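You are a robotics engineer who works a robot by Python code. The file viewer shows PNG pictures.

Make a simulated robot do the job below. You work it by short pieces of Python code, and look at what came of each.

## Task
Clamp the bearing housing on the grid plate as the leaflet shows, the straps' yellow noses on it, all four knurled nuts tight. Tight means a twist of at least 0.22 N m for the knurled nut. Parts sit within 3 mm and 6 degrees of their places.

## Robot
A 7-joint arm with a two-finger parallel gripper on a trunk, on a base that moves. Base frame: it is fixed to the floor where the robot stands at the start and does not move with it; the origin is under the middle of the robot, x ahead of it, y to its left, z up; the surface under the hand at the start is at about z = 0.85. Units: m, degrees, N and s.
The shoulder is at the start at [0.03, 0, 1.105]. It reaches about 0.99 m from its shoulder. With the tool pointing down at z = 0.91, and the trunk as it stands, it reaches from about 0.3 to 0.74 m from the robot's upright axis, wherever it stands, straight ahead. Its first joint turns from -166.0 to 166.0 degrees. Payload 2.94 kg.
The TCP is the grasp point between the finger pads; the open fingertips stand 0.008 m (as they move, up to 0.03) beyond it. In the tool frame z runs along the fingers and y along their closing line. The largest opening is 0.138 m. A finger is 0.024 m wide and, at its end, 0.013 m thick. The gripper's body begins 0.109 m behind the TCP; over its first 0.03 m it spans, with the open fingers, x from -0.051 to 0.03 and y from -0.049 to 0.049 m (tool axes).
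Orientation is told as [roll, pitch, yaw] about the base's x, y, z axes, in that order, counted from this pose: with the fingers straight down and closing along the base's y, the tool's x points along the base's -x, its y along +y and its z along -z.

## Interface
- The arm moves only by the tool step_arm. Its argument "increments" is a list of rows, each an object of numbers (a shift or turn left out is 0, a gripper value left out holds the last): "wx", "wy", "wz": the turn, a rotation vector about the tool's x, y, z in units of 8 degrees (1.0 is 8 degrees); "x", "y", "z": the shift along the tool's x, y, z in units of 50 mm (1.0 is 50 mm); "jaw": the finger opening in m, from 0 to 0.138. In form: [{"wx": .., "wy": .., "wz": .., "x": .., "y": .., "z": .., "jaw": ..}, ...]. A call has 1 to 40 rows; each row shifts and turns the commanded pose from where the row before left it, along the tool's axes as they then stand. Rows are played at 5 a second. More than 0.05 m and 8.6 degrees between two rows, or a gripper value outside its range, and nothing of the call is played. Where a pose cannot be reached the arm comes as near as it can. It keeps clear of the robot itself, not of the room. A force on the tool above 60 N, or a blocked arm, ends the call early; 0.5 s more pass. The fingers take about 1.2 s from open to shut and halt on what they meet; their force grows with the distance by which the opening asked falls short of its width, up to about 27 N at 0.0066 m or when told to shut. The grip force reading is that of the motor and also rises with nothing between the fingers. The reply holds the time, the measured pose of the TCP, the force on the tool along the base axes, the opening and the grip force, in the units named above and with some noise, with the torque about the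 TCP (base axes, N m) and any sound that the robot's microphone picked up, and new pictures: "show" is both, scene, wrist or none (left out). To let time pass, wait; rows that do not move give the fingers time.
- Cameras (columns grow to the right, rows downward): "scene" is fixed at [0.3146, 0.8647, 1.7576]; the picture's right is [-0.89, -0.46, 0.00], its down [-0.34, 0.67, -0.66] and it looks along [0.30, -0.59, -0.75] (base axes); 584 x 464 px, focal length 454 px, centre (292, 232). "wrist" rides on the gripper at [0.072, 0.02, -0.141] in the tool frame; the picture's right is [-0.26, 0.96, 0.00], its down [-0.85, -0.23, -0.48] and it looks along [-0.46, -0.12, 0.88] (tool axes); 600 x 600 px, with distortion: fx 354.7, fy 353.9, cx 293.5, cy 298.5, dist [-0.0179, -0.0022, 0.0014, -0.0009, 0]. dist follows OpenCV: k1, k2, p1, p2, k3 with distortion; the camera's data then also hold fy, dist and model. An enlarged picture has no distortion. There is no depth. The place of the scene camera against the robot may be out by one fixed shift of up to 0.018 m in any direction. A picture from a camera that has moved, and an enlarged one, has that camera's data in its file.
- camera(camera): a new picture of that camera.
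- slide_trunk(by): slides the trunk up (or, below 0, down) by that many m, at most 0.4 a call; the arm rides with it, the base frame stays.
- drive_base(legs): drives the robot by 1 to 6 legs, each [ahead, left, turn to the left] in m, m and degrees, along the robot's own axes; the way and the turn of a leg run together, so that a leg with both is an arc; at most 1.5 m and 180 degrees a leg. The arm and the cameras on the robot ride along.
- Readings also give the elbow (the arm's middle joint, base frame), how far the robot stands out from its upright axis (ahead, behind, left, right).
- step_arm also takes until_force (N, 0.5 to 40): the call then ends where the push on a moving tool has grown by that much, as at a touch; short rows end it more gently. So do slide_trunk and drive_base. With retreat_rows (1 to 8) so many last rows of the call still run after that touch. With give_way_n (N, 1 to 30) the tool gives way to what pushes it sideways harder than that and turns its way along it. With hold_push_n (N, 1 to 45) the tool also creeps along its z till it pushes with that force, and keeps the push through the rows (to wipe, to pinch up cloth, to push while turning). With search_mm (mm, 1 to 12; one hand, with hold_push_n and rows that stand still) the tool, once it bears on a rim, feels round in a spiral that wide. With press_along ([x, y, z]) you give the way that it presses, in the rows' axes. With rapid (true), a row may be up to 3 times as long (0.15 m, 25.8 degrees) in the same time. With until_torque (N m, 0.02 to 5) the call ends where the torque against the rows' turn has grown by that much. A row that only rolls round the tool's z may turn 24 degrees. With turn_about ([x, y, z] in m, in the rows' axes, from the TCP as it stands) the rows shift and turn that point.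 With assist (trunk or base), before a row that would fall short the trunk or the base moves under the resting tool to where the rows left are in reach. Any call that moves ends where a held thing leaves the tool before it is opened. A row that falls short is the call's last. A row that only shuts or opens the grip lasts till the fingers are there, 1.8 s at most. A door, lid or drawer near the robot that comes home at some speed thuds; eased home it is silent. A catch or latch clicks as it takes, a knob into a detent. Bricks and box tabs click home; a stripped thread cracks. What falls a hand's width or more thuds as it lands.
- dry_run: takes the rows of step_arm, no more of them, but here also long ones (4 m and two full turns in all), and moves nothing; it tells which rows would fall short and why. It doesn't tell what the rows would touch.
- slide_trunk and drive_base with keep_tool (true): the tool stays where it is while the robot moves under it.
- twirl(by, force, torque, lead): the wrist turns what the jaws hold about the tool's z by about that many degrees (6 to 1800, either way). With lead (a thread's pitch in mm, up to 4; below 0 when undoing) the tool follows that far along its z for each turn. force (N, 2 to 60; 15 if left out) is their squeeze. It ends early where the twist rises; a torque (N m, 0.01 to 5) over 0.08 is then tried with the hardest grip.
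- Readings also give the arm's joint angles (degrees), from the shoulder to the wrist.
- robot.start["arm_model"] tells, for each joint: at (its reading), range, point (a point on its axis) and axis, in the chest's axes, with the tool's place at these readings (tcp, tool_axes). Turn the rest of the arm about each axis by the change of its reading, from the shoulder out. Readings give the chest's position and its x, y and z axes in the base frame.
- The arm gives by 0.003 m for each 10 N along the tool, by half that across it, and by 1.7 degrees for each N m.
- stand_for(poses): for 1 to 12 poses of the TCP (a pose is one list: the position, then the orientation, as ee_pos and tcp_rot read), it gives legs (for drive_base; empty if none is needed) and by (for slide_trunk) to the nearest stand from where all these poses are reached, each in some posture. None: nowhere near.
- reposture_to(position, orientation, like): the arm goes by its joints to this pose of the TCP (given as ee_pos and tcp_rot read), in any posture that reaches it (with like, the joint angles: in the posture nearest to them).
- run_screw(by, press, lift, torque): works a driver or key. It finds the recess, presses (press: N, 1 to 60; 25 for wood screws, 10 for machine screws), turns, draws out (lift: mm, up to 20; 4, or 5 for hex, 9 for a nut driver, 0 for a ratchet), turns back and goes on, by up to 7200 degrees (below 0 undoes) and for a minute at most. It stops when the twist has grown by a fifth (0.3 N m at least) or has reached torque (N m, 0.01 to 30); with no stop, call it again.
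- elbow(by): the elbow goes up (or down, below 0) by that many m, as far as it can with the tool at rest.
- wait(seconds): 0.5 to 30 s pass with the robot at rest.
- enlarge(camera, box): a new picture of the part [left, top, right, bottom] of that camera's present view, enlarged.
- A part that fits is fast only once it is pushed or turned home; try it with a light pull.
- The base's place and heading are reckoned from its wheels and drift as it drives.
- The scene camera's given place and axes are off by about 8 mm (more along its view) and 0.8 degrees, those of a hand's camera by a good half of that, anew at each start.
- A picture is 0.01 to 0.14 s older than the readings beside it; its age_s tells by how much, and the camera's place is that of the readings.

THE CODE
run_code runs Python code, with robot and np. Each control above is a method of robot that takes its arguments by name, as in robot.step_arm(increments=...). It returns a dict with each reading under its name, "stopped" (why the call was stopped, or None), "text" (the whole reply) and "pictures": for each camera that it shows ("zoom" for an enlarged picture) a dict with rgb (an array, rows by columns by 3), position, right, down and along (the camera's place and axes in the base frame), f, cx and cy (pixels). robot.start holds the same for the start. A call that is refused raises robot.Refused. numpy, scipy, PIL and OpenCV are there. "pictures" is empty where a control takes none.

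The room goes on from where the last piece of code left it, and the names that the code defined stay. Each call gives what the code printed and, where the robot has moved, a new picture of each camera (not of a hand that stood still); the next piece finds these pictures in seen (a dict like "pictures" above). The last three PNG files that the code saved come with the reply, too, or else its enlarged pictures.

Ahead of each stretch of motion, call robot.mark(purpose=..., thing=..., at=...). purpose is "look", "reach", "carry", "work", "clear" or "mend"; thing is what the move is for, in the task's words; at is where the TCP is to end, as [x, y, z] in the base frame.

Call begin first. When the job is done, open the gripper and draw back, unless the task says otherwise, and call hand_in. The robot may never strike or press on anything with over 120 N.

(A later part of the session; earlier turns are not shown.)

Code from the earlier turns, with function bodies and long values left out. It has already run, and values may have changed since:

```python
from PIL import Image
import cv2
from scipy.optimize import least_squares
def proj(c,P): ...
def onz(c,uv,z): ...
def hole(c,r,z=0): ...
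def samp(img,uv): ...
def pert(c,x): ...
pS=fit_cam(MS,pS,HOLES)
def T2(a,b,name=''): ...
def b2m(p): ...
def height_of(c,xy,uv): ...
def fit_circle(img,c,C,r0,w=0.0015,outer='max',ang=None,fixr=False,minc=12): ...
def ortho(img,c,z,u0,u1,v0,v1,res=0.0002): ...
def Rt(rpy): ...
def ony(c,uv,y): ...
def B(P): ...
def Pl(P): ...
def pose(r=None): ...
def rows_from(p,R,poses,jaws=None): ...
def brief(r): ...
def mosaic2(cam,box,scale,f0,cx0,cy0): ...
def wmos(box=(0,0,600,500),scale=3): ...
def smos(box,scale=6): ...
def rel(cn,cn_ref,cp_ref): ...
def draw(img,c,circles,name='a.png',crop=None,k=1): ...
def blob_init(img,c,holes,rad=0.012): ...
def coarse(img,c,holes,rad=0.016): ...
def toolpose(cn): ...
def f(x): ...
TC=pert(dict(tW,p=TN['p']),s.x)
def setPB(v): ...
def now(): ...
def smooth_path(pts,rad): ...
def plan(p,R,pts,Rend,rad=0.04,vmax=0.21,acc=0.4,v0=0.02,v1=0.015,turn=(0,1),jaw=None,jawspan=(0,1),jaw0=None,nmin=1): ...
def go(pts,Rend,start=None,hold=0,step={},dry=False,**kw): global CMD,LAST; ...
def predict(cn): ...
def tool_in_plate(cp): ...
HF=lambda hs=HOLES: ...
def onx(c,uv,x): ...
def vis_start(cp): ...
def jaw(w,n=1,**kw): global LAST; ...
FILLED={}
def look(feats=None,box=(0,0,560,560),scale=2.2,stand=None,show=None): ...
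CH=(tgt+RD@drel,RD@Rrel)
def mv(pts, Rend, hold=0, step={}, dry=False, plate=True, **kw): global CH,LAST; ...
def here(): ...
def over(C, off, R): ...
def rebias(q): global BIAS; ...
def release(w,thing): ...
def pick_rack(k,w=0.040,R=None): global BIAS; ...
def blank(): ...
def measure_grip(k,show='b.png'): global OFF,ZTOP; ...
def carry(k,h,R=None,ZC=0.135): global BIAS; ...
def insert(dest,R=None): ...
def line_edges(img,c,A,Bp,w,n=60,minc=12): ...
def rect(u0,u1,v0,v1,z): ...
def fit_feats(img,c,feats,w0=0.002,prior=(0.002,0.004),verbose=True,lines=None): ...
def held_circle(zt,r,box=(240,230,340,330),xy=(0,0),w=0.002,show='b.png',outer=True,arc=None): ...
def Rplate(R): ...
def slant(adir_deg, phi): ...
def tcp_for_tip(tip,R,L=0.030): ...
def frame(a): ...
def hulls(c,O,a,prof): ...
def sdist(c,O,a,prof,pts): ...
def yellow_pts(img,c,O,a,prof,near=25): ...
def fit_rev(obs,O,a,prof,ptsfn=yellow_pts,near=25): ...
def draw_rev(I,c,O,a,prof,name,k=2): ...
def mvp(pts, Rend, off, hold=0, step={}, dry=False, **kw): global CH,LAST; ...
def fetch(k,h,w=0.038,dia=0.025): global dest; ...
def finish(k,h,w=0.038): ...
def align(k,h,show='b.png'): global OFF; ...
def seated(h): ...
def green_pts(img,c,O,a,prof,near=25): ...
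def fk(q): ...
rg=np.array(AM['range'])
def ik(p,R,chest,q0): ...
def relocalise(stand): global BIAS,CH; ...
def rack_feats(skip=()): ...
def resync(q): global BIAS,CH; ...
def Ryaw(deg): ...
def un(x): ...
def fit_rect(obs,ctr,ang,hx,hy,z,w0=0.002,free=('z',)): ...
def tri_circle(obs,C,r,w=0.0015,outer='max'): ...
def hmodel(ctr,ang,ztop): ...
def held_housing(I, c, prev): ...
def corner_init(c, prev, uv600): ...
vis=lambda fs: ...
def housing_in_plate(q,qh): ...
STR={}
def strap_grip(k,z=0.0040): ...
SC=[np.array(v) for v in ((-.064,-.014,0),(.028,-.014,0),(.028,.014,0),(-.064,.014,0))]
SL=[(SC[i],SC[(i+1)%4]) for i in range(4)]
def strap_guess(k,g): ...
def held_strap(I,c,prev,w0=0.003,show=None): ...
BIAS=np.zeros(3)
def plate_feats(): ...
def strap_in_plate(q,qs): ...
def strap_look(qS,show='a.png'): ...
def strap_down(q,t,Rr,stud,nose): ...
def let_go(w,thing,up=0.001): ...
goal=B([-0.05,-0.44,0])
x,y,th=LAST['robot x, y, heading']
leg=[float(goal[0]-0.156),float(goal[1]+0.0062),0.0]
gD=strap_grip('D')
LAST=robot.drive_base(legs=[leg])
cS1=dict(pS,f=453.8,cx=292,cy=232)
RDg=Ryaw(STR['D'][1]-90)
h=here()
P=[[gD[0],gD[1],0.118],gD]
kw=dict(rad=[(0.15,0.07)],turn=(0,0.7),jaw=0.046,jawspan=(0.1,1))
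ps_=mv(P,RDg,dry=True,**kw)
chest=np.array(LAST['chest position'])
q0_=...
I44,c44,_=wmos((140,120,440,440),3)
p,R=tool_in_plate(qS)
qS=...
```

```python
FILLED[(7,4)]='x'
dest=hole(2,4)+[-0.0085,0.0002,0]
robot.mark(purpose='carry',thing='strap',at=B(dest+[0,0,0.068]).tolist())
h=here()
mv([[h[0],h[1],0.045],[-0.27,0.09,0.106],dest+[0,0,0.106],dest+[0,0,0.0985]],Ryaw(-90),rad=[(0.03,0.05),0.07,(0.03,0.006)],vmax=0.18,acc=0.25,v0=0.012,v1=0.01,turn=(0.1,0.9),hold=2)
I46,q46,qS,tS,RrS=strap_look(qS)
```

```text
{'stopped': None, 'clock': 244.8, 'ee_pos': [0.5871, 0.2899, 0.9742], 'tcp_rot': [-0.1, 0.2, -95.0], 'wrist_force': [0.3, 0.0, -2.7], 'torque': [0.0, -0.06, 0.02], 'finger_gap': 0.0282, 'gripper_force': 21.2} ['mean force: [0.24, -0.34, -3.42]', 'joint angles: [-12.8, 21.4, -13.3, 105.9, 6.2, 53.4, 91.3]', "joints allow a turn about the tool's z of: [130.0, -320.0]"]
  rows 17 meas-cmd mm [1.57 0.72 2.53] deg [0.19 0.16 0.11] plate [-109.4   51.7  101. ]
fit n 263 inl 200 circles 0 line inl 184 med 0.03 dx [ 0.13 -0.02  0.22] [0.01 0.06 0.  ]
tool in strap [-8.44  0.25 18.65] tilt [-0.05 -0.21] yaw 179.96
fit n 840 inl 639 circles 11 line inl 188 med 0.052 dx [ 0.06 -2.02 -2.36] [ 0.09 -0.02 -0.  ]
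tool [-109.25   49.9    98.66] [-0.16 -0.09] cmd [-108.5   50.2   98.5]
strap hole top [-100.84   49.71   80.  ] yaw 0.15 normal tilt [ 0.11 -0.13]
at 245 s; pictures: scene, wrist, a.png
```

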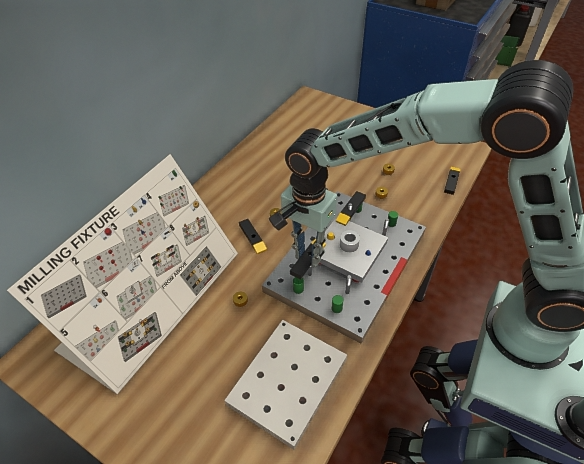

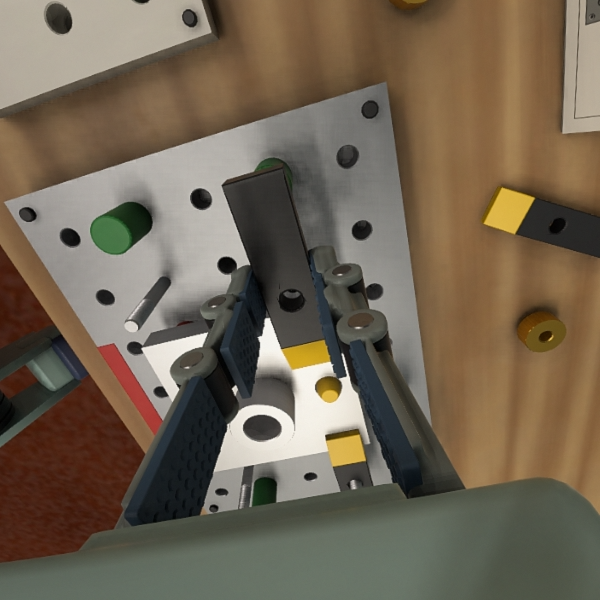

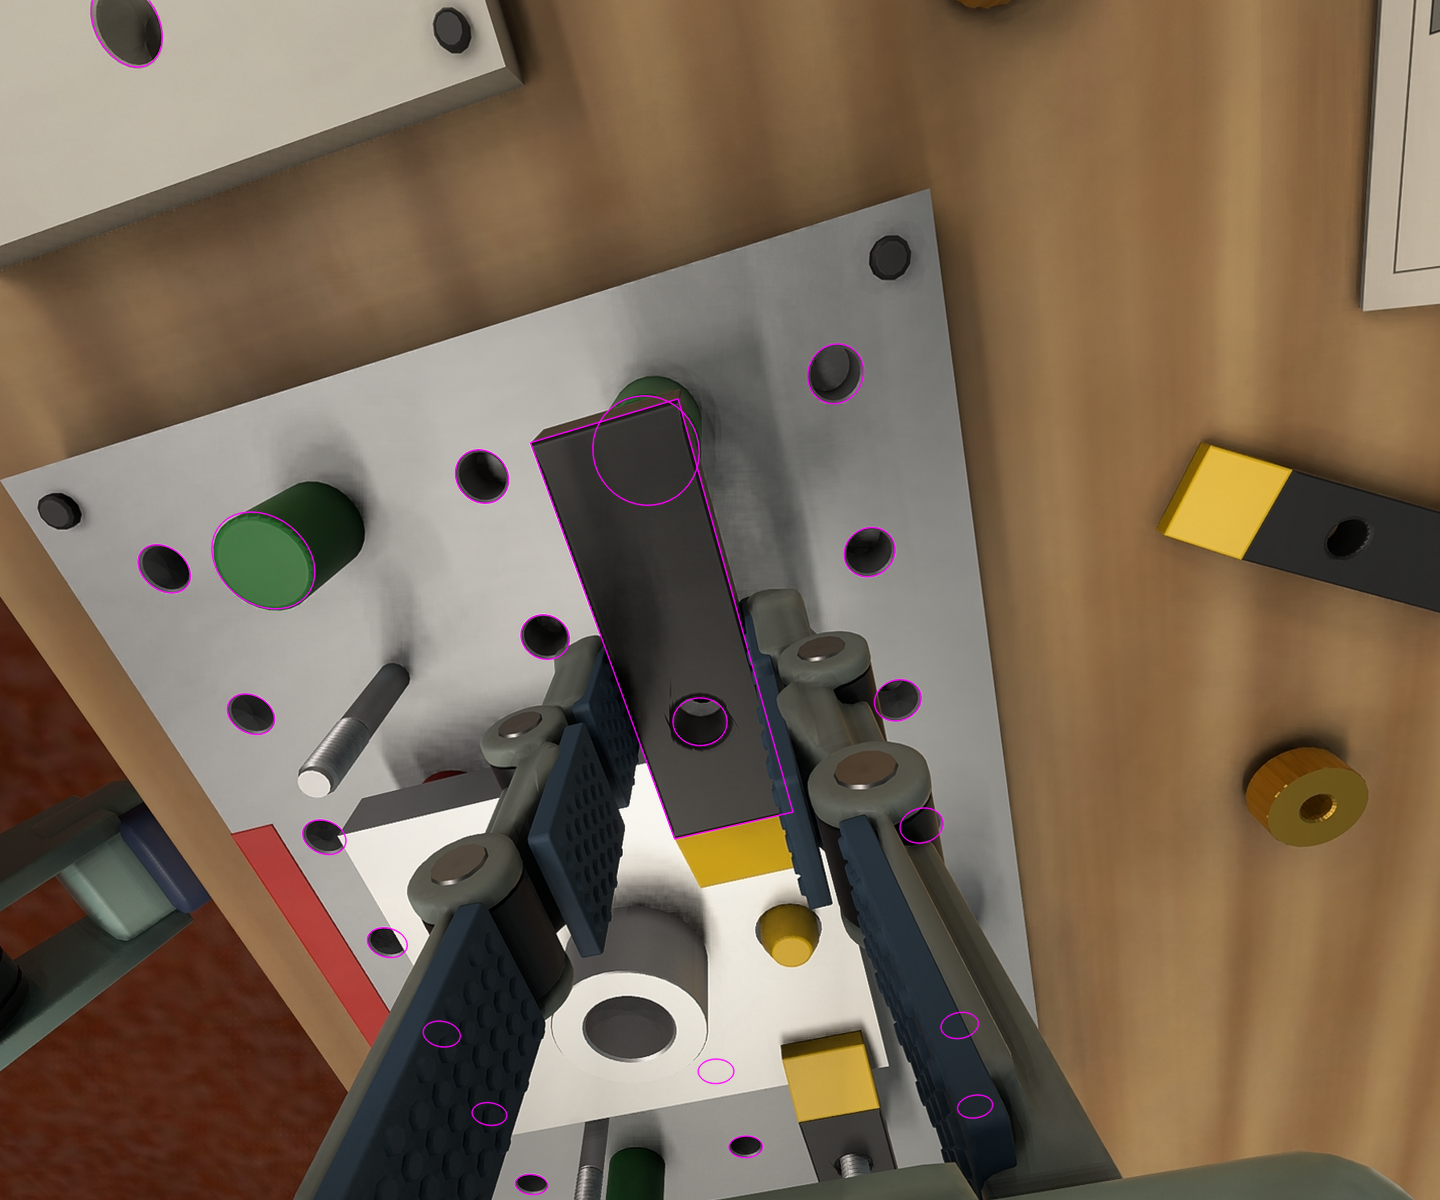

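```python
strap_down(q46,tS,RrS,hole(2,4),0)
I47,q47,qS,tS,RrS=strap_look(qS)
```

```text
{'stopped': None, 'clock': 246.8, 'ee_pos': [0.5873, 0.2884, 0.9427], 'tcp_rot': [-0.1, 0.3, -95.0], 'wrist_force': [-1.0, -0.8, 0.3], 'torque': [-0.05, 0.02, 0.02], 'finger_gap': 0.0282, 'gripper_force': 20.7} ['mean force: [0.05, -0.1, 0.2]', 'joint angles: [-12.3, 24.1, -12.9, 107.6, 7.2, 49.2, 90.3]', "joints allow a turn about the tool's z of: [120.0, -320.0]"]
  rows 9 meas-cmd mm [0.17 0.36 2.4 ] deg [0.1  0.07 0.26] plate [-108.    50.6   69.1]
fit n 256 inl 179 circles 0 line inl 161 med 0.048 dx [3.61 2.3  2.38] [-0.59  1.3  -0.29]
tool in strap [-8.18  0.73 19.62] tilt [-1.36 -0.8 ] yaw 179.66
fit n 664 inl 535 circles 9 line inl 166 med 0.045 dx [ 0.31 -0.33 -0.48] [-0.04  0.07 -0.  ]
tool [-107.9    50.2    68.54] [-0.17 -0.12] cmd [-108.41   50.18   66.86]
strap hole top [-99.31  49.77  49.08] yaw 0.42 normal tilt [-1.18 -0.69]
at 247 s; pictures: scene, wrist, a.png
```

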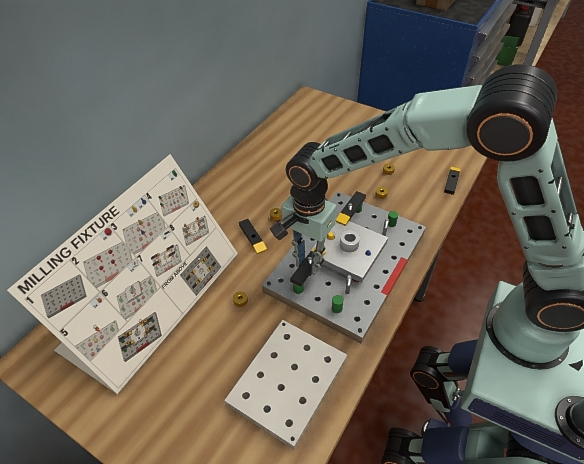

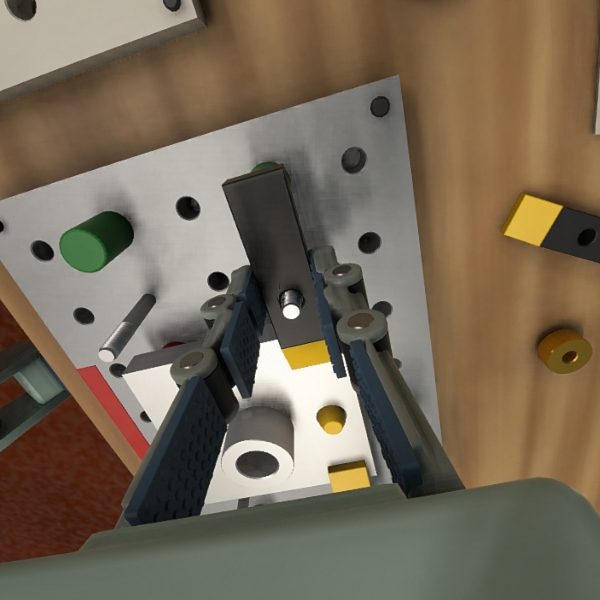

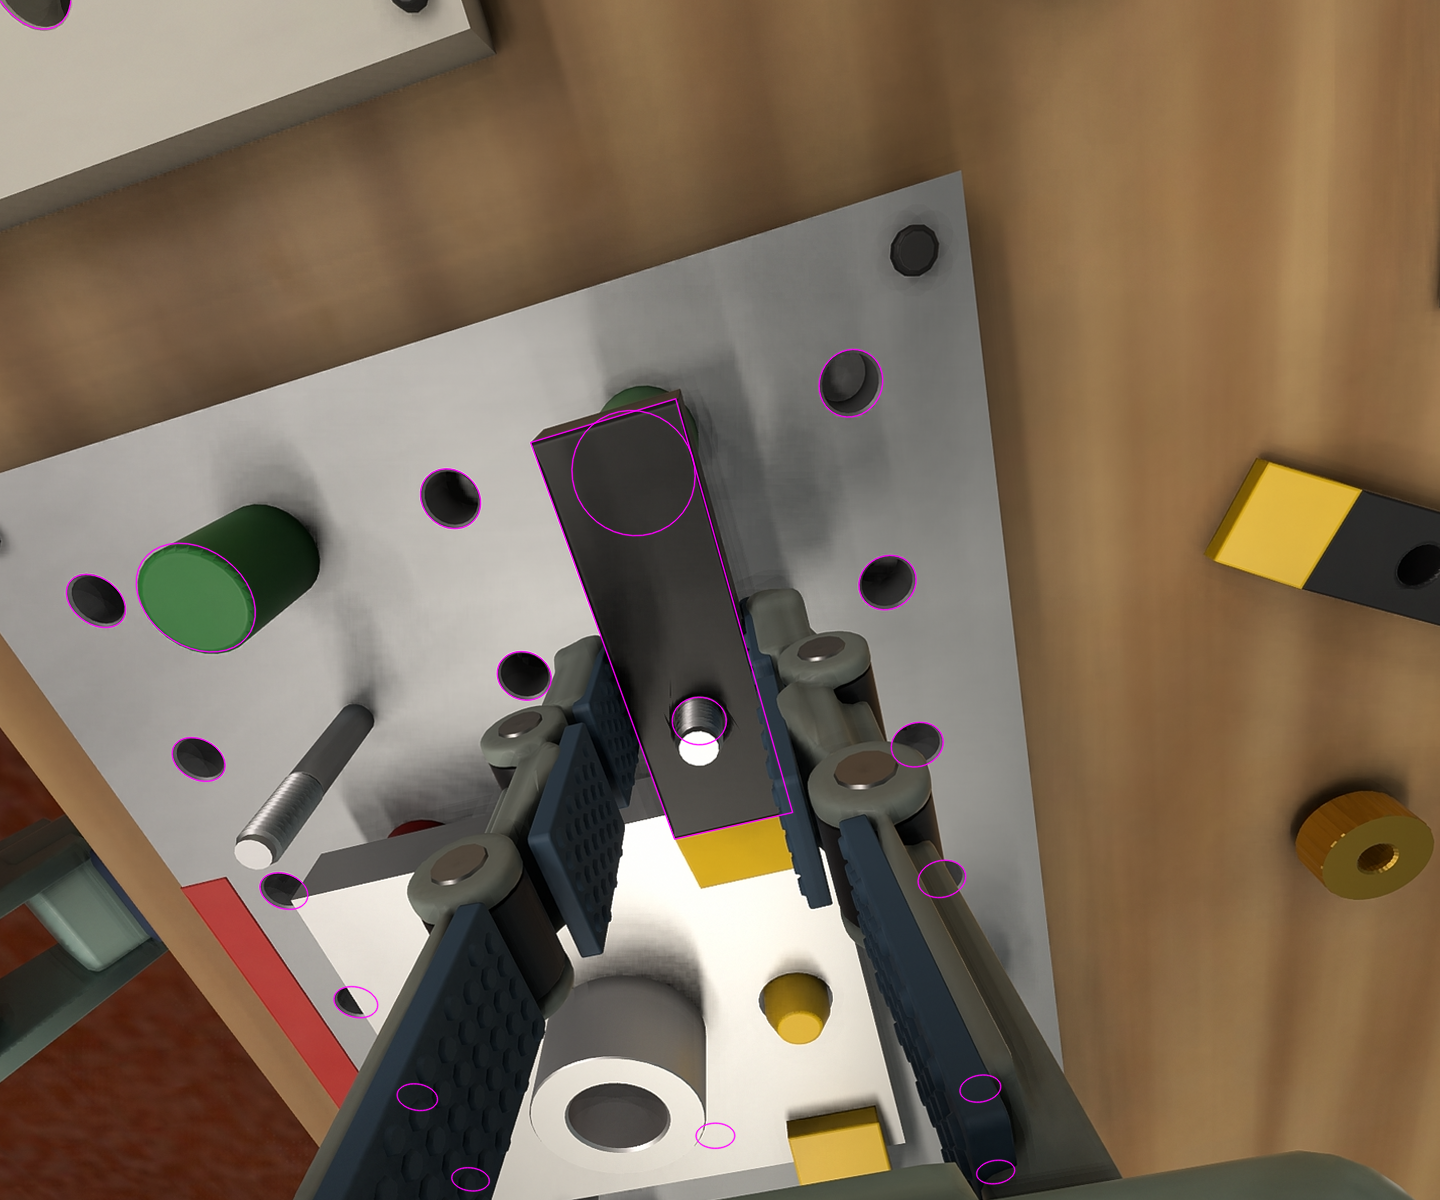

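```python
FILLED[(1,4)]='x'
def fetch_strap(k,Rg,zt=0.110,via=[],rad2=(0.12,0.07),turn=(0.2,0.75)):
    global qS,BIAS
    g=strap_grip(k); h=here()
    P=[[h[0],h[1],zt]]+via+[[g[0],g[1],zt],g]
    kw=dict(rad=[(0.014,0.035)]+[0.06]*len(via)+[rad2],turn=turn,jaw=0.046,jawspan=(0.3,1))
    robot.mark(purpose='reach',thing='strap',at=B(g).tolist())
    BIAS=np.zeros(3)
    mv(P,Rg,hold=1,**kw)
    I,c,_=wmos((140,120,440,440),3)
    qS=held_strap(I,c,strap_guess(k,predict(c)),show='a.png')
    p,R=tool_in_plate(qS)
    if not LAST['stopped'] and abs(p[1])<0.004 and abs(p[0]+0.009)<0.004 and 0.0165<p[2]<0.0205:
        jaw(0.0225,2)
        I,c,_=wmos((160,120,420,420),3)
        qS=held_strap(I,c,dict(qS,p=qS['p']-[0,p[1],0]),show='b.png')
let_go(0.042,'strap')
fetch_strap('C',Ryaw(STR['C'][1]+90),rad2=(0.09,0.065))
```

```text
{'stopped': None, 'clock': 247.8, 'ee_pos': [0.5871, 0.2883, 0.9424], 'tcp_rot': [-0.2, 0.2, -95.6], 'wrist_force': [-0.5, 0.1, -0.5], 'torque': [-0.01, -0.01, 0.01], 'finger_gap': 0.0415, 'gripper_force': 0.0} ['mean force: [0.17, -0.13, 0.09]', 'joint angles: [-12.4, 24.2, -13.1, 107.6, 7.2, 49.2, 90.7]', "joints allow a turn about the tool's z of: [120.0, -320.0]"]
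  rows 3 meas-cmd mm [ 0.31 -0.92  1.64] deg [ 0.26  0.11 -0.28] plate [-106.8   50.9   69.3]
{'stopped': None, 'clock': 251.7, 'ee_pos': [0.7817, 0.2198, 0.8797], 'tcp_rot': [0.1, 0.0, -34.7], 'wrist_force': [0.8, 0.4, 0.2], 'torque': [0.0, 0.0, -0.01], 'finger_gap': 0.0455, 'gripper_force': 0.1} ['joint angles: [4.2, 58.6, -1.1, 55.5, 1.2, 66.0, 29.0]', "joints allow a turn about the tool's z of: [160.0, -220.0]"]
  rows 18 meas-cmd mm [-1.18  1.17  1.1 ] deg [0.25 0.06 0.17] plate [-57.2 249.1   5.1]
fit n 287 inl 252 circles 0 line inl 240 med 0.023 dx [-0.79  0.09 -1.27] [0.03 0.16 0.06]
tool in strap [-8.57 -0.2  18.05] tilt [ 0.03 -0.14] yaw 0.23
{'stopped': None, 'clock': 252.8, 'ee_pos': [0.7817, 0.2198, 0.8798], 'tcp_rot': [0.2, 0.0, -34.7], 'wrist_force': [-0.3, 0.6, -0.3], 'torque': [0.07, 0.07, -0.01], 'finger_gap': 0.028, 'gripper_force': 21.1} ['mean force: [-0.2, -0.34, 0.01]', 'joint angles: [4.2, 58.5, -1.1, 55.7, 1.3, 65.9, 29.0]', "joints allow a turn about the tool's z of: [160.0, -220.0]"]
fit n 250 inl 200 circles 0 line inl 185 med 0.023 dx [0.17 0.3  0.35] [-0.16 -0.03 -0.08]
tool in strap [-8.29  0.01 18.29] tilt [ 0.06 -0.3 ] yaw 0.15
at 253 s; pictures: scene, wrist, a.png, b.png
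```

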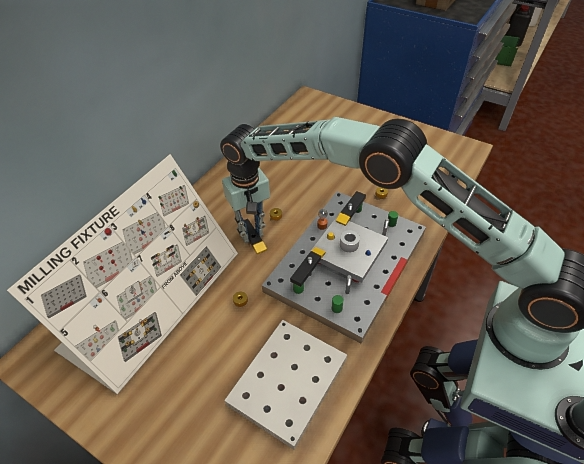

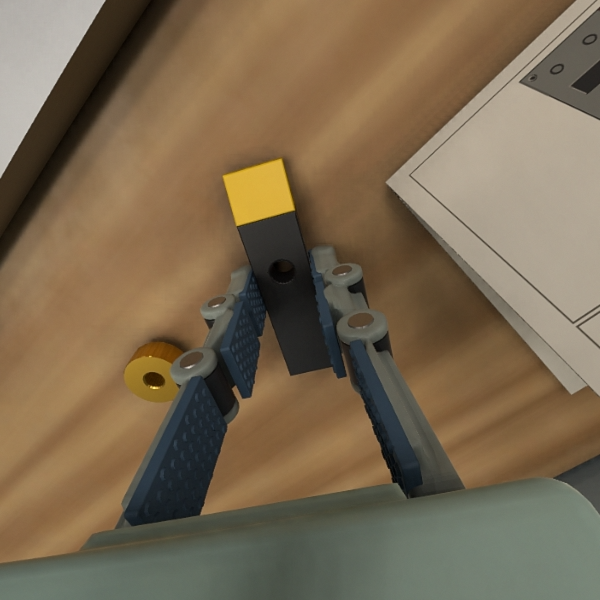

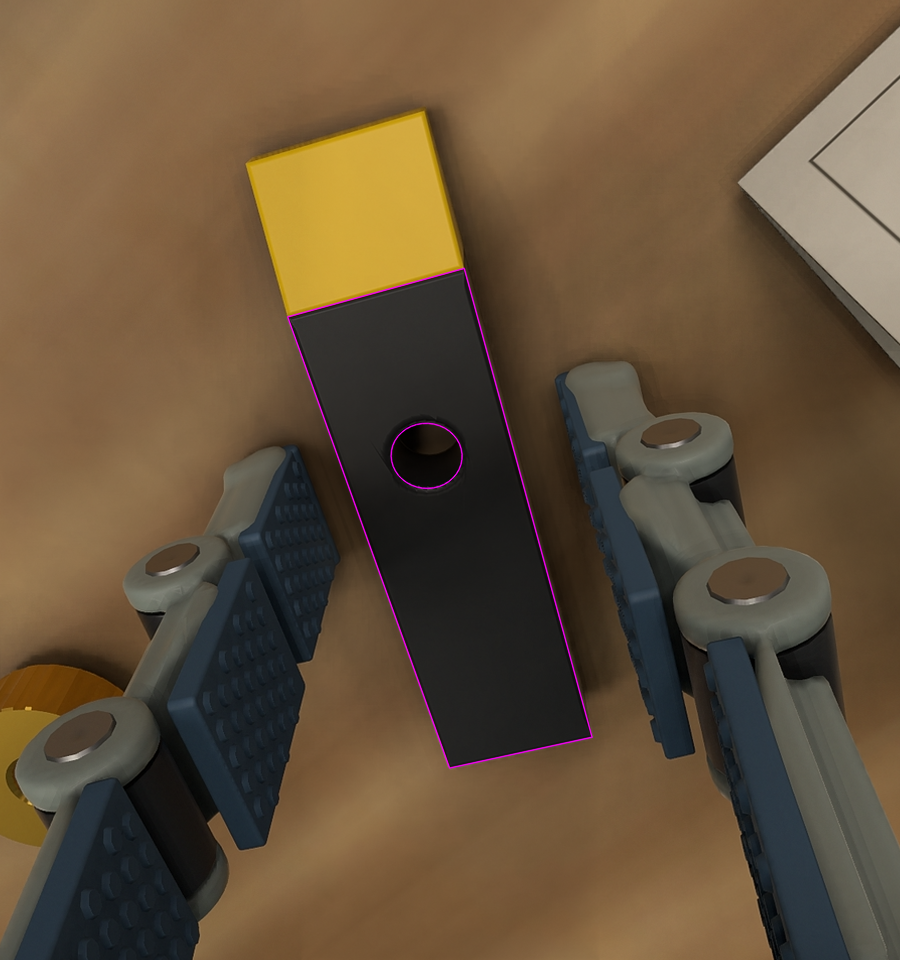

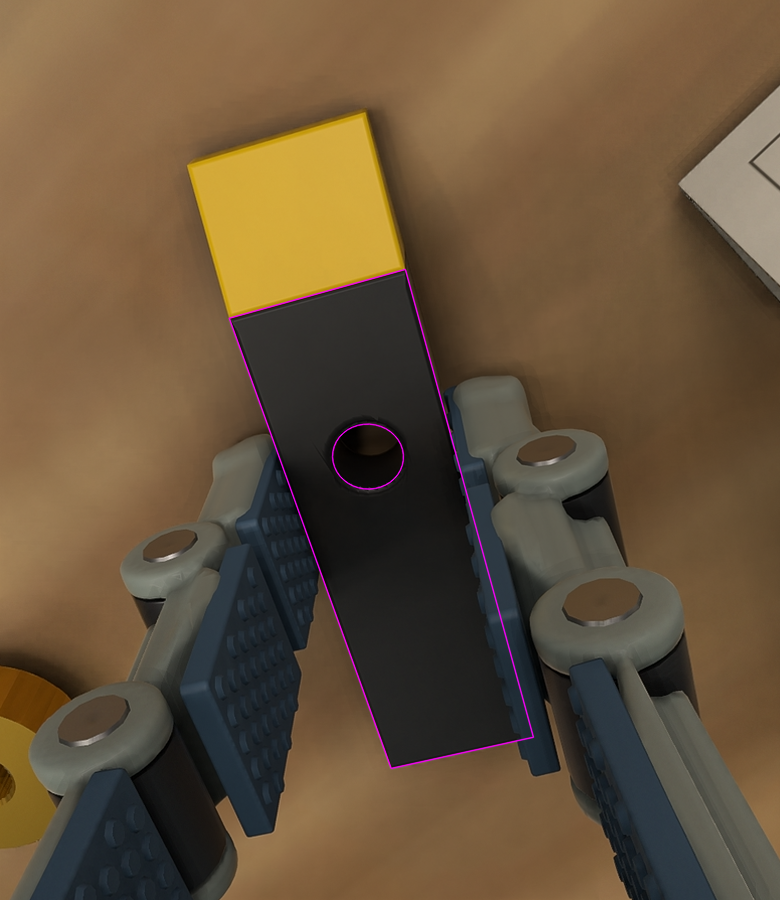

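```python
dest=hole(6,2)+[0.0083,0.0,0]
robot.mark(purpose='carry',thing='strap',at=B(dest+[0,0,0.068]).tolist())
h=here()
mv([[h[0],h[1],0.055],[-0.036,0.213,0.110],dest+[0,0,0.110],dest+[0,0,0.0985]],Ryaw(-90),rad=[(0.04,0.03),(0.03,0.05),(0.03,0.009)],vmax=0.18,acc=0.25,v0=0.012,v1=0.01,turn=(0.2,0.9),hold=2)
I48,q48,qS,tS,RrS=strap_look(qS)
```

```text
{'stopped': None, 'clock': 256.4, 'ee_pos': [0.4672, 0.082, 0.9747], 'tcp_rot': [-0.3, 0.2, -94.9], 'wrist_force': [-0.4, 0.2, -3.3], 'torque': [-0.01, 0.03, -0.03], 'finger_gap': 0.028, 'gripper_force': 21.4} ['mean force: [0.24, -0.22, -2.97]', 'joint angles: [13.6, 12.4, -17.6, 119.1, 5.0, 49.4, 60.6]', "joints allow a turn about the tool's z of: [160.0, -240.0]"]
  rows 17 meas-cmd mm [ 0.05 -0.26  0.76] deg [0.17 0.16 0.01] plate [108.6 -49.9  99.3]
fit n 249 inl 190 circles 0 line inl 175 med 0.041 dx [ 3.65  2.85 -4.76] [-0.61  1.64  0.36]
tool in strap [-8.8   0.88 15.52] tilt [-1.57 -0.92] yaw 0.5
fit n 438 inl 356 circles 7 line inl 52 med 0.046 dx [ 0.1  -0.45 -0.16] [-0.02  0.04  0.01]
tool [108.57 -50.41  99.06] [-0.19 -0.19] cmd [108.3 -50.   98.5]
strap hole top [ 99.31 -49.74  83.81] yaw 179.49 normal tilt [1.77 1.09]
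at 256 s; pictures: scene, wrist, a.png
```

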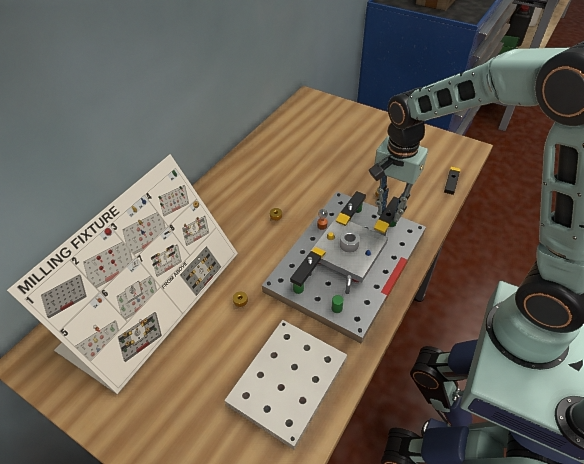

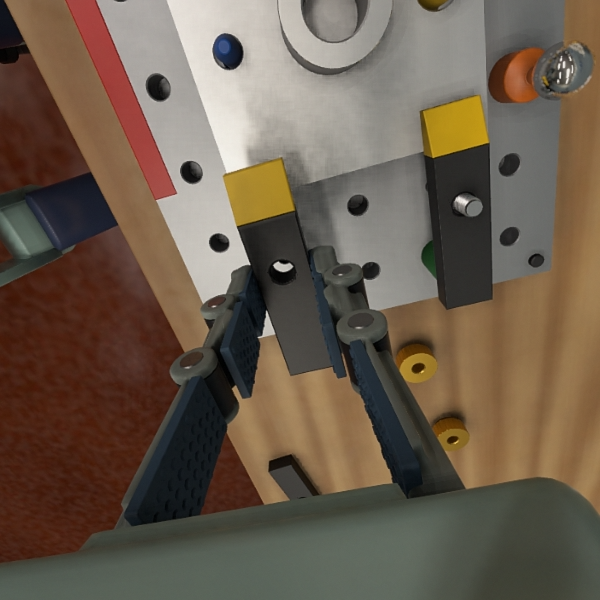

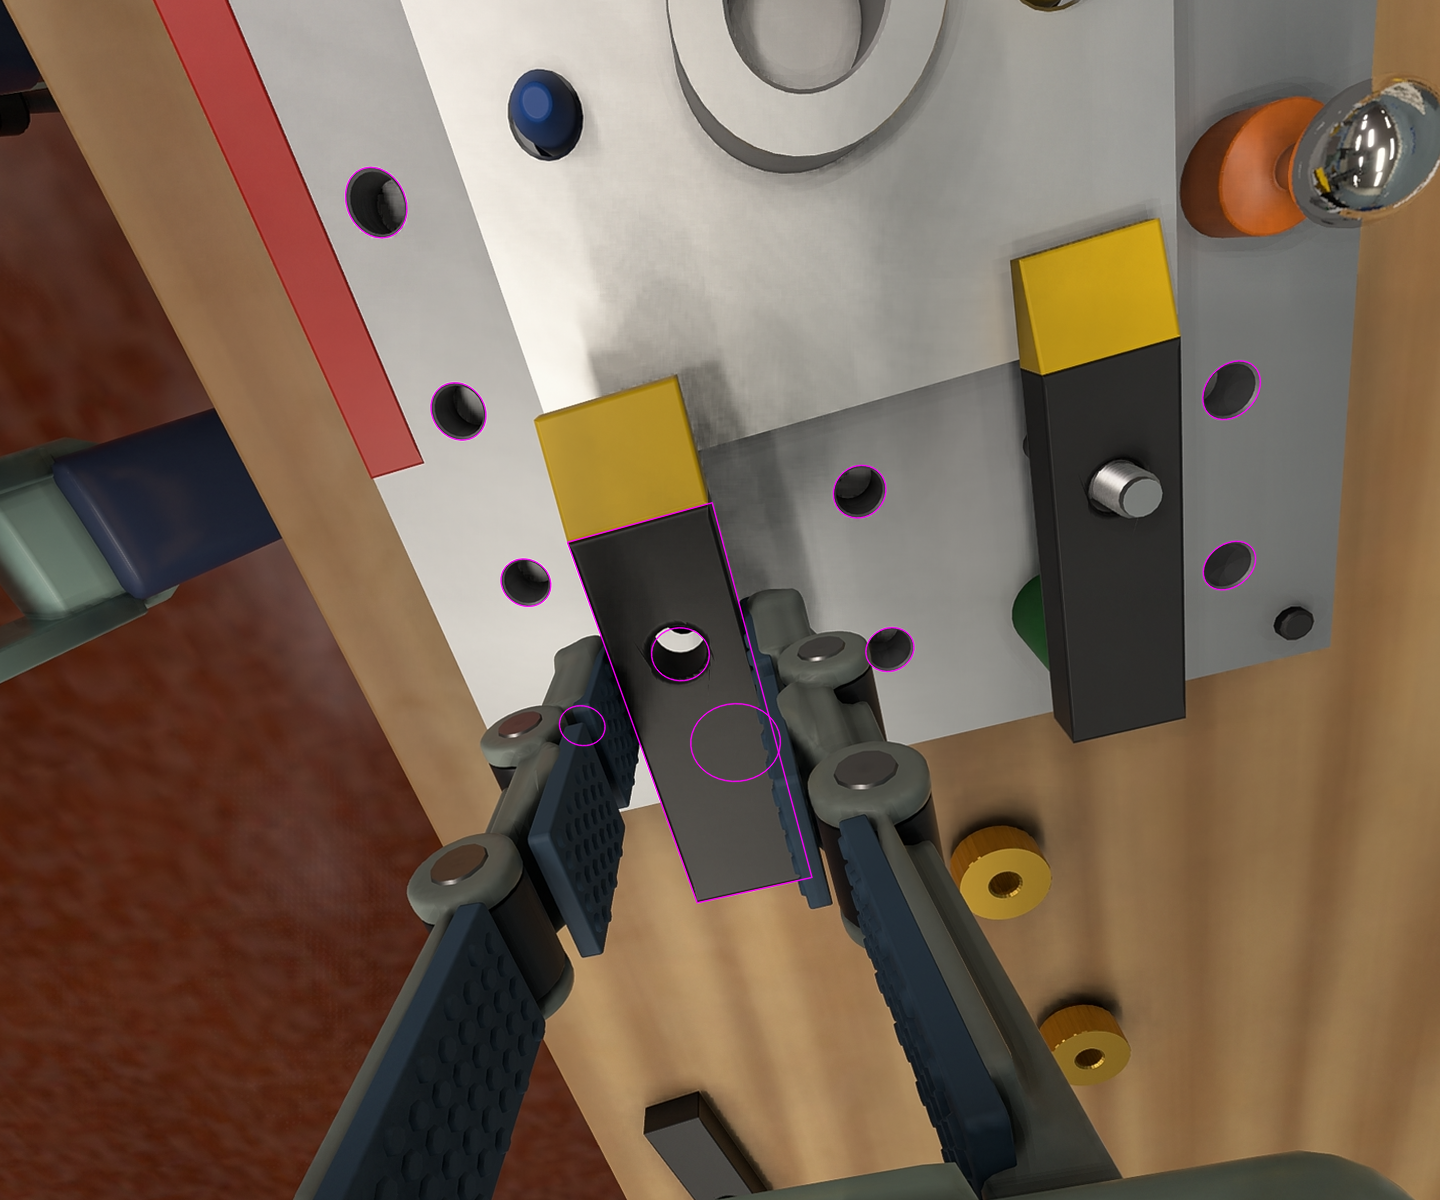

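```python
def strap_nom(p,flip,c):
    R=np.diag([1.,-1,-1]) if not flip else np.diag([-1.,1,-1])
    return dict(c,p=np.array(p)+R@TC['p'],R=R@TC['R'])
def held_strap2(I,c,prev):
    # shifts along the strap and a little pitch only; height as gripped
    I=I.astype(np.float32); c0=dict(c,p=prev['p'],R=prev['R']); q=c0; x=np.zeros(6)
    for w in (0.0012,0.0006):
        D=[line_edges(I,q,A_,B_,w)+(A_,) for A_,B_ in SL]
        def f(x):
            cc=pert(c0,x); return np.r_[np.concatenate([((onz(cc,e,0.)-A_)@n_)*1e3 for e,n_,A_ in D if len(e)]),x[:2]*100,x[2]*1e4,x[3:]*3000]
        s=least_squares(f,x,loss='cauchy',f_scale=0.12,x_scale=1e-3); x=s.x; q=pert(c0,x)
    p,R=tool_in_plate(q); print('tool in strap',np.round(p*1e3,2),'tilt',np.round(np.degrees(R[:2,2]),2),'yaw',round(np.degrees(np.arctan2(R[1,0],R[0,0])),2),'med',round(np.median(abs(s.fun)),3),[len(d[0]) for d in D])
    return q
qS=held_strap2(I48,q48,strap_nom([-.00829,0.00001,.01829],False,q48))
tS,RrS=strap_in_plate(q48,qS)
im=draw(I48,qS,[(np.zeros(3),0.0058),(np.zeros(3),0.0068),(np.array([0,0,-.014]),0.0058)],None,crop=(500,360,900,940),k=2.5)
cv2.polylines(im,[np.int32(((proj(qS,np.array(SC))-[500,360])*2.5-0.5)*16)],True,(255,0,255),1,cv2.LINE_AA,4); Image.fromarray(im).save('a.png')
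```

```text
tool in strap [-8.3  -0.08 18.2 ] tilt [ 0. -0.] yaw 0.0 med 0.038 [27, 60, 57, 56]
strap hole top [100.21 -50.55  80.9 ] yaw -179.98 normal tilt [0.19 0.19]
at 256 s; pictures: a.png
```

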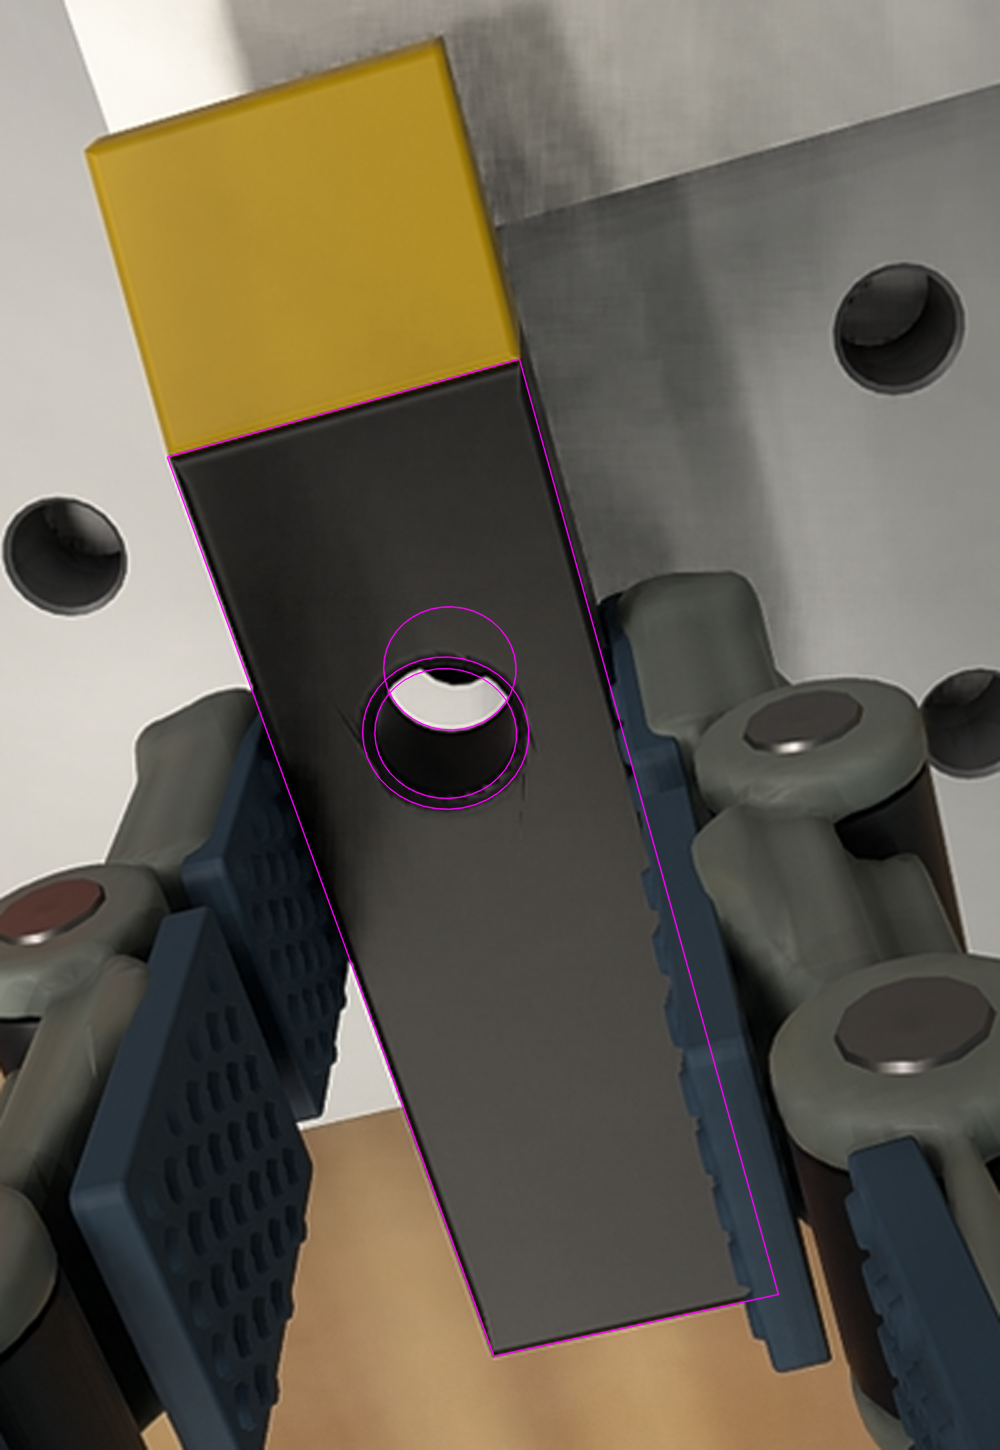

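```python
def strap_look(qS,show='a.png'):
    I,c,_=wmos((0,0,600,500),2.4)
    qS=held_strap2(I,c,qS)
    q=fit_feats(I,predict(c),plate_feats()+rack_feats(),w0=0.0025)
    p,R=tool_in_plate(q); print('tool',np.round(p*1e3,2),np.round(np.degrees(R[:2,2]),2),'cmd',np.round(here()*1e3,2))
    t,Rr=strap_in_plate(q,qS)
    im=draw(I,q,[f[:2] for f in plate_feats()+rack_feats() if (np.array(f[0])-q['p'])@q['R'][:,2]>0.05]+[(t,0.0058)],None)
    cv2.polylines(im,[np.int32((proj(qS,np.array(SC))-0.5)*16)],True,(255,0,255),1,cv2.LINE_AA,4); Image.fromarray(im).save(show)
    return I,q,qS,t,Rr
strap_down(q48,tS,RrS,hole(6,2),180)
I49,q49,qS,tS,RrS=strap_look(qS)
```

```text
{'stopped': None, 'clock': 258.4, 'ee_pos': [0.4686, 0.0823, 0.9443], 'tcp_rot': [0.1, -0.1, -95.1], 'wrist_force': [0.2, -0.1, 0.8], 'torque': [0.01, -0.04, -0.05], 'finger_gap': 0.028, 'gripper_force': 20.8} ['mean force: [-0.92, 0.12, 1.19]', 'joint angles: [13.9, 15.6, -17.1, 121.0, 6.4, 44.1, 59.7]', "joints allow a turn about the tool's z of: [160.0, -290.0]"]
  rows 9 meas-cmd mm [1.75 0.15 3.57] deg [-0.15 -0.02 -0.12] plate [107.8 -47.7  69.4]
tool in strap [-8.1  -0.17 18.63] tilt [ 0. -0.] yaw 0.0 med 0.029 [27, 60, 54, 56]
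fit n 425 inl 366 circles 7 line inl 54 med 0.04 dx [ 0.28 -1.43 -1.09] [0.03 0.02 0.11]
tool [108.08 -48.91  68.25] [0.14 0.07] cmd [108.36 -49.85  66.37]
strap hole top [100.02 -49.05  49.6 ] yaw 179.98 normal tilt [-0.14 -0.07]
at 258 s; pictures: scene, wrist, a.png
```

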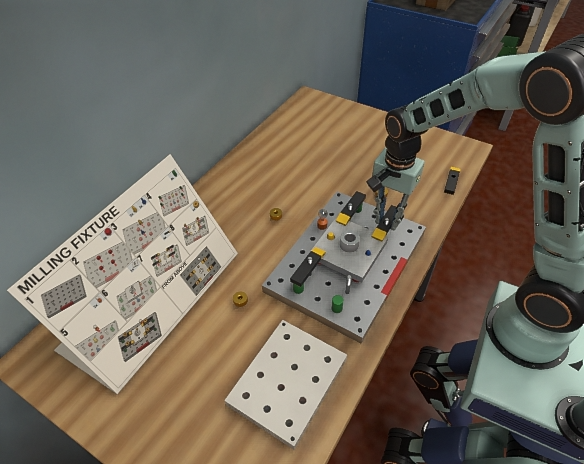

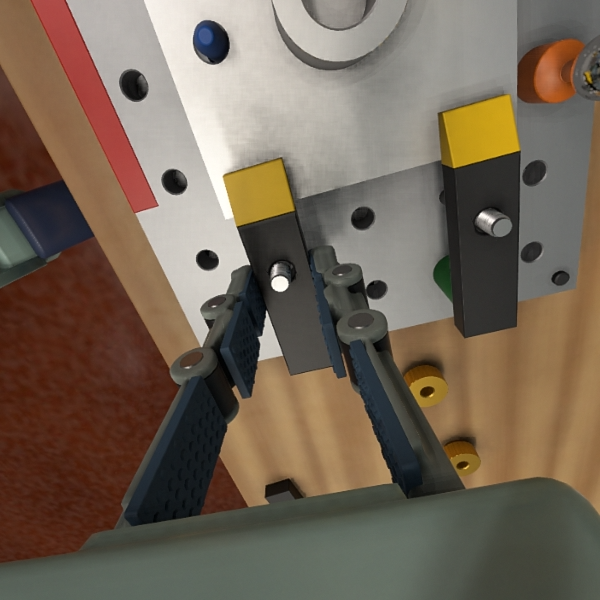

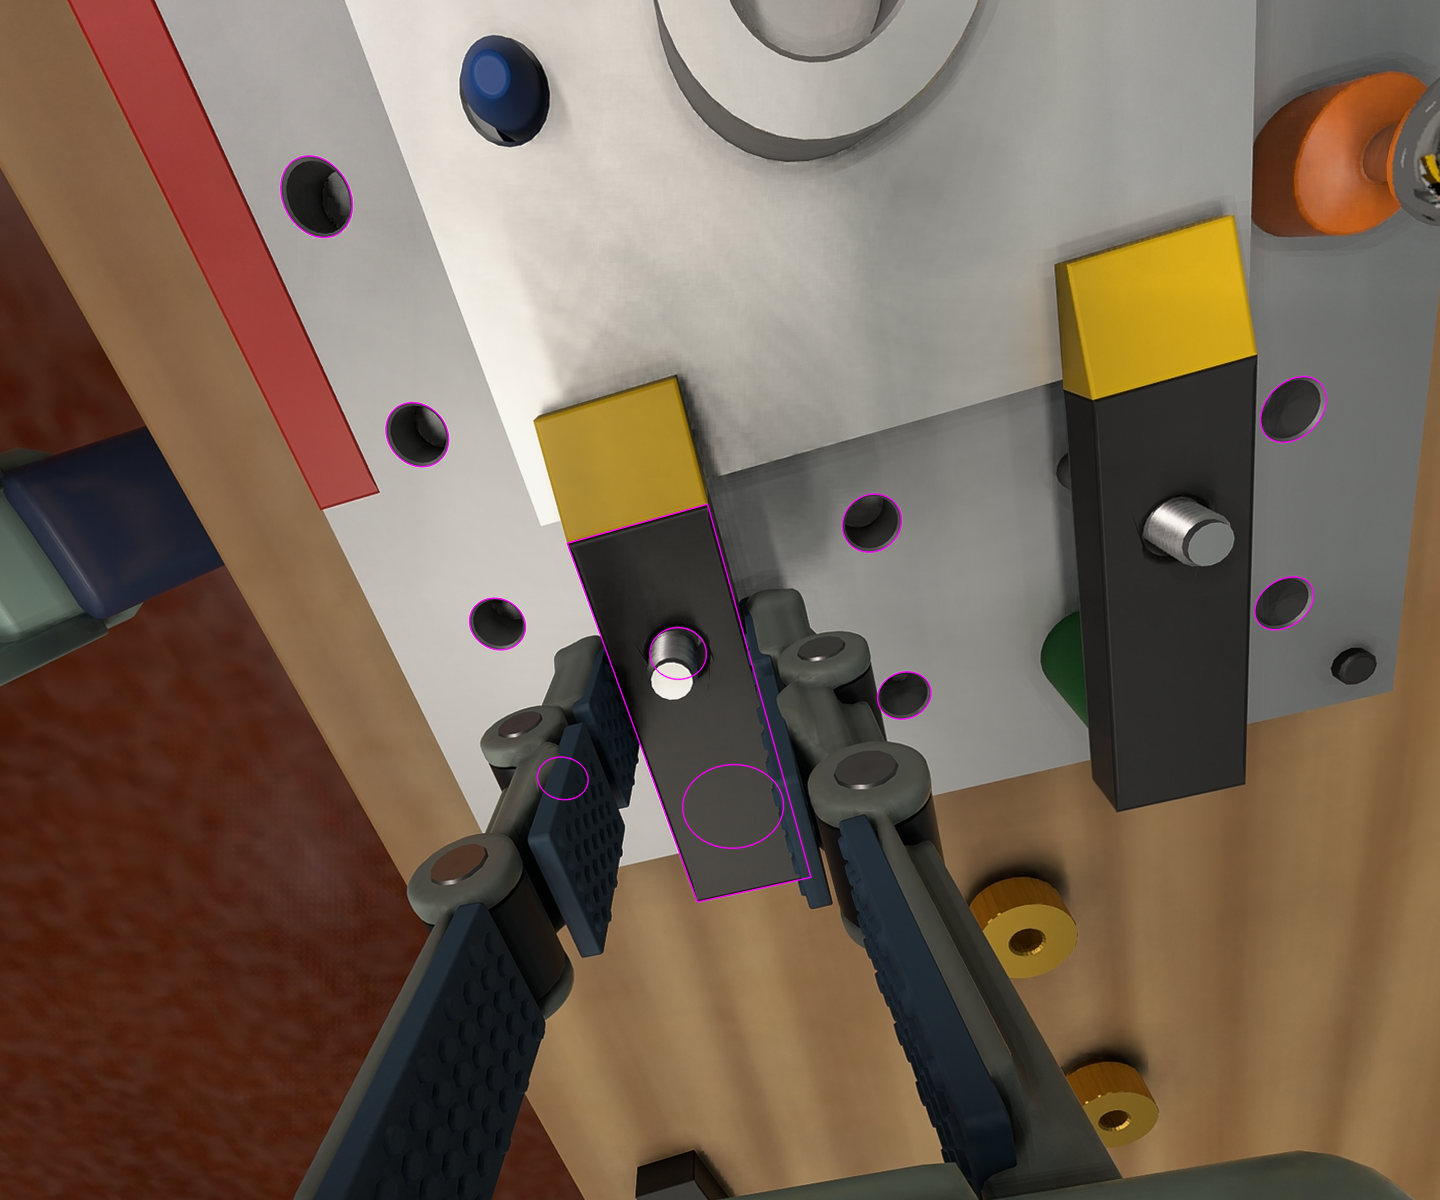

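```python
FILLED[(7,2)]='x'
let_go(0.042,'strap')
fetch_strap('B',Ryaw(STR['B'][1]-90),zt=0.105,rad2=(0.14,0.06))
```

```text
{'stopped': None, 'clock': 259.4, 'ee_pos': [0.4695, 0.0824, 0.9431], 'tcp_rot': [0.1, -0.1, -95.1], 'wrist_force': [-0.3, -0.4, 1.1], 'torque': [-0.02, -0.02, 0.01], 'finger_gap': 0.0415, 'gripper_force': 0.2} ['mean force: [-0.03, -0.46, -0.01]', 'joint angles: [13.8, 15.6, -17.1, 121.2, 6.4, 43.9, 59.7]', "joints allow a turn about the tool's z of: [160.0, -290.0]"]
  rows 3 meas-cmd mm [1.33 0.88 0.79] deg [-0.2  -0.1   0.04] plate [107.1 -48.2  67.6]
{'stopped': None, 'clock': 262.6, 'ee_pos': [0.3652, -0.2211, 0.881], 'tcp_rot': [0.2, 0.0, -85.7], 'wrist_force': [0.3, 0.6, 0.2], 'torque': [0.01, 0.03, 0.0], 'finger_gap': 0.0458, 'gripper_force': 0.0} ['joint angles: [50.4, 42.7, -19.6, 89.4, 17.2, 50.9, 9.2]', "joints allow a turn about the tool's z of: [190.0, -230.0]"]
  rows 14 meas-cmd mm [-0.06  1.6   1.59] deg [ 0.13 -0.14 -0.28] plate [ 417.1 -125.9    5.6]
fit n 285 inl 214 circles 0 line inl 208 med 0.041 dx [ 7.64  1.85 -0.53] [-0.68  1.65 -0.37]
tool in strap [-7.21 -0.24 17.27] tilt [-1.77 -0.52] yaw 179.34
{'stopped': None, 'clock': 263.6, 'ee_pos': [0.3655, -0.2216, 0.881], 'tcp_rot': [0.1, 0.0, -85.7], 'wrist_force': [-0.8, -1.3, 0.3], 'torque': [0.05, -0.08, -0.08], 'finger_gap': 0.0282, 'gripper_force': 20.9} ['mean force: [0.4, -0.09, -0.17]', 'joint angles: [50.4, 42.8, -19.7, 89.1, 17.1, 51.1, 9.2]', "joints allow a turn about the tool's z of: [190.0, -230.0]"]
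fit n 259 inl 192 circles 0 line inl 186 med 0.036 dx [-0.66 -0.57 -0.16] [-0.   -0.18  0.47]
tool in strap [-7.22  0.01 17.33] tilt [-1.59 -0.54] yaw 179.81
at 264 s; pictures: scene, wrist, a.png, b.png
```

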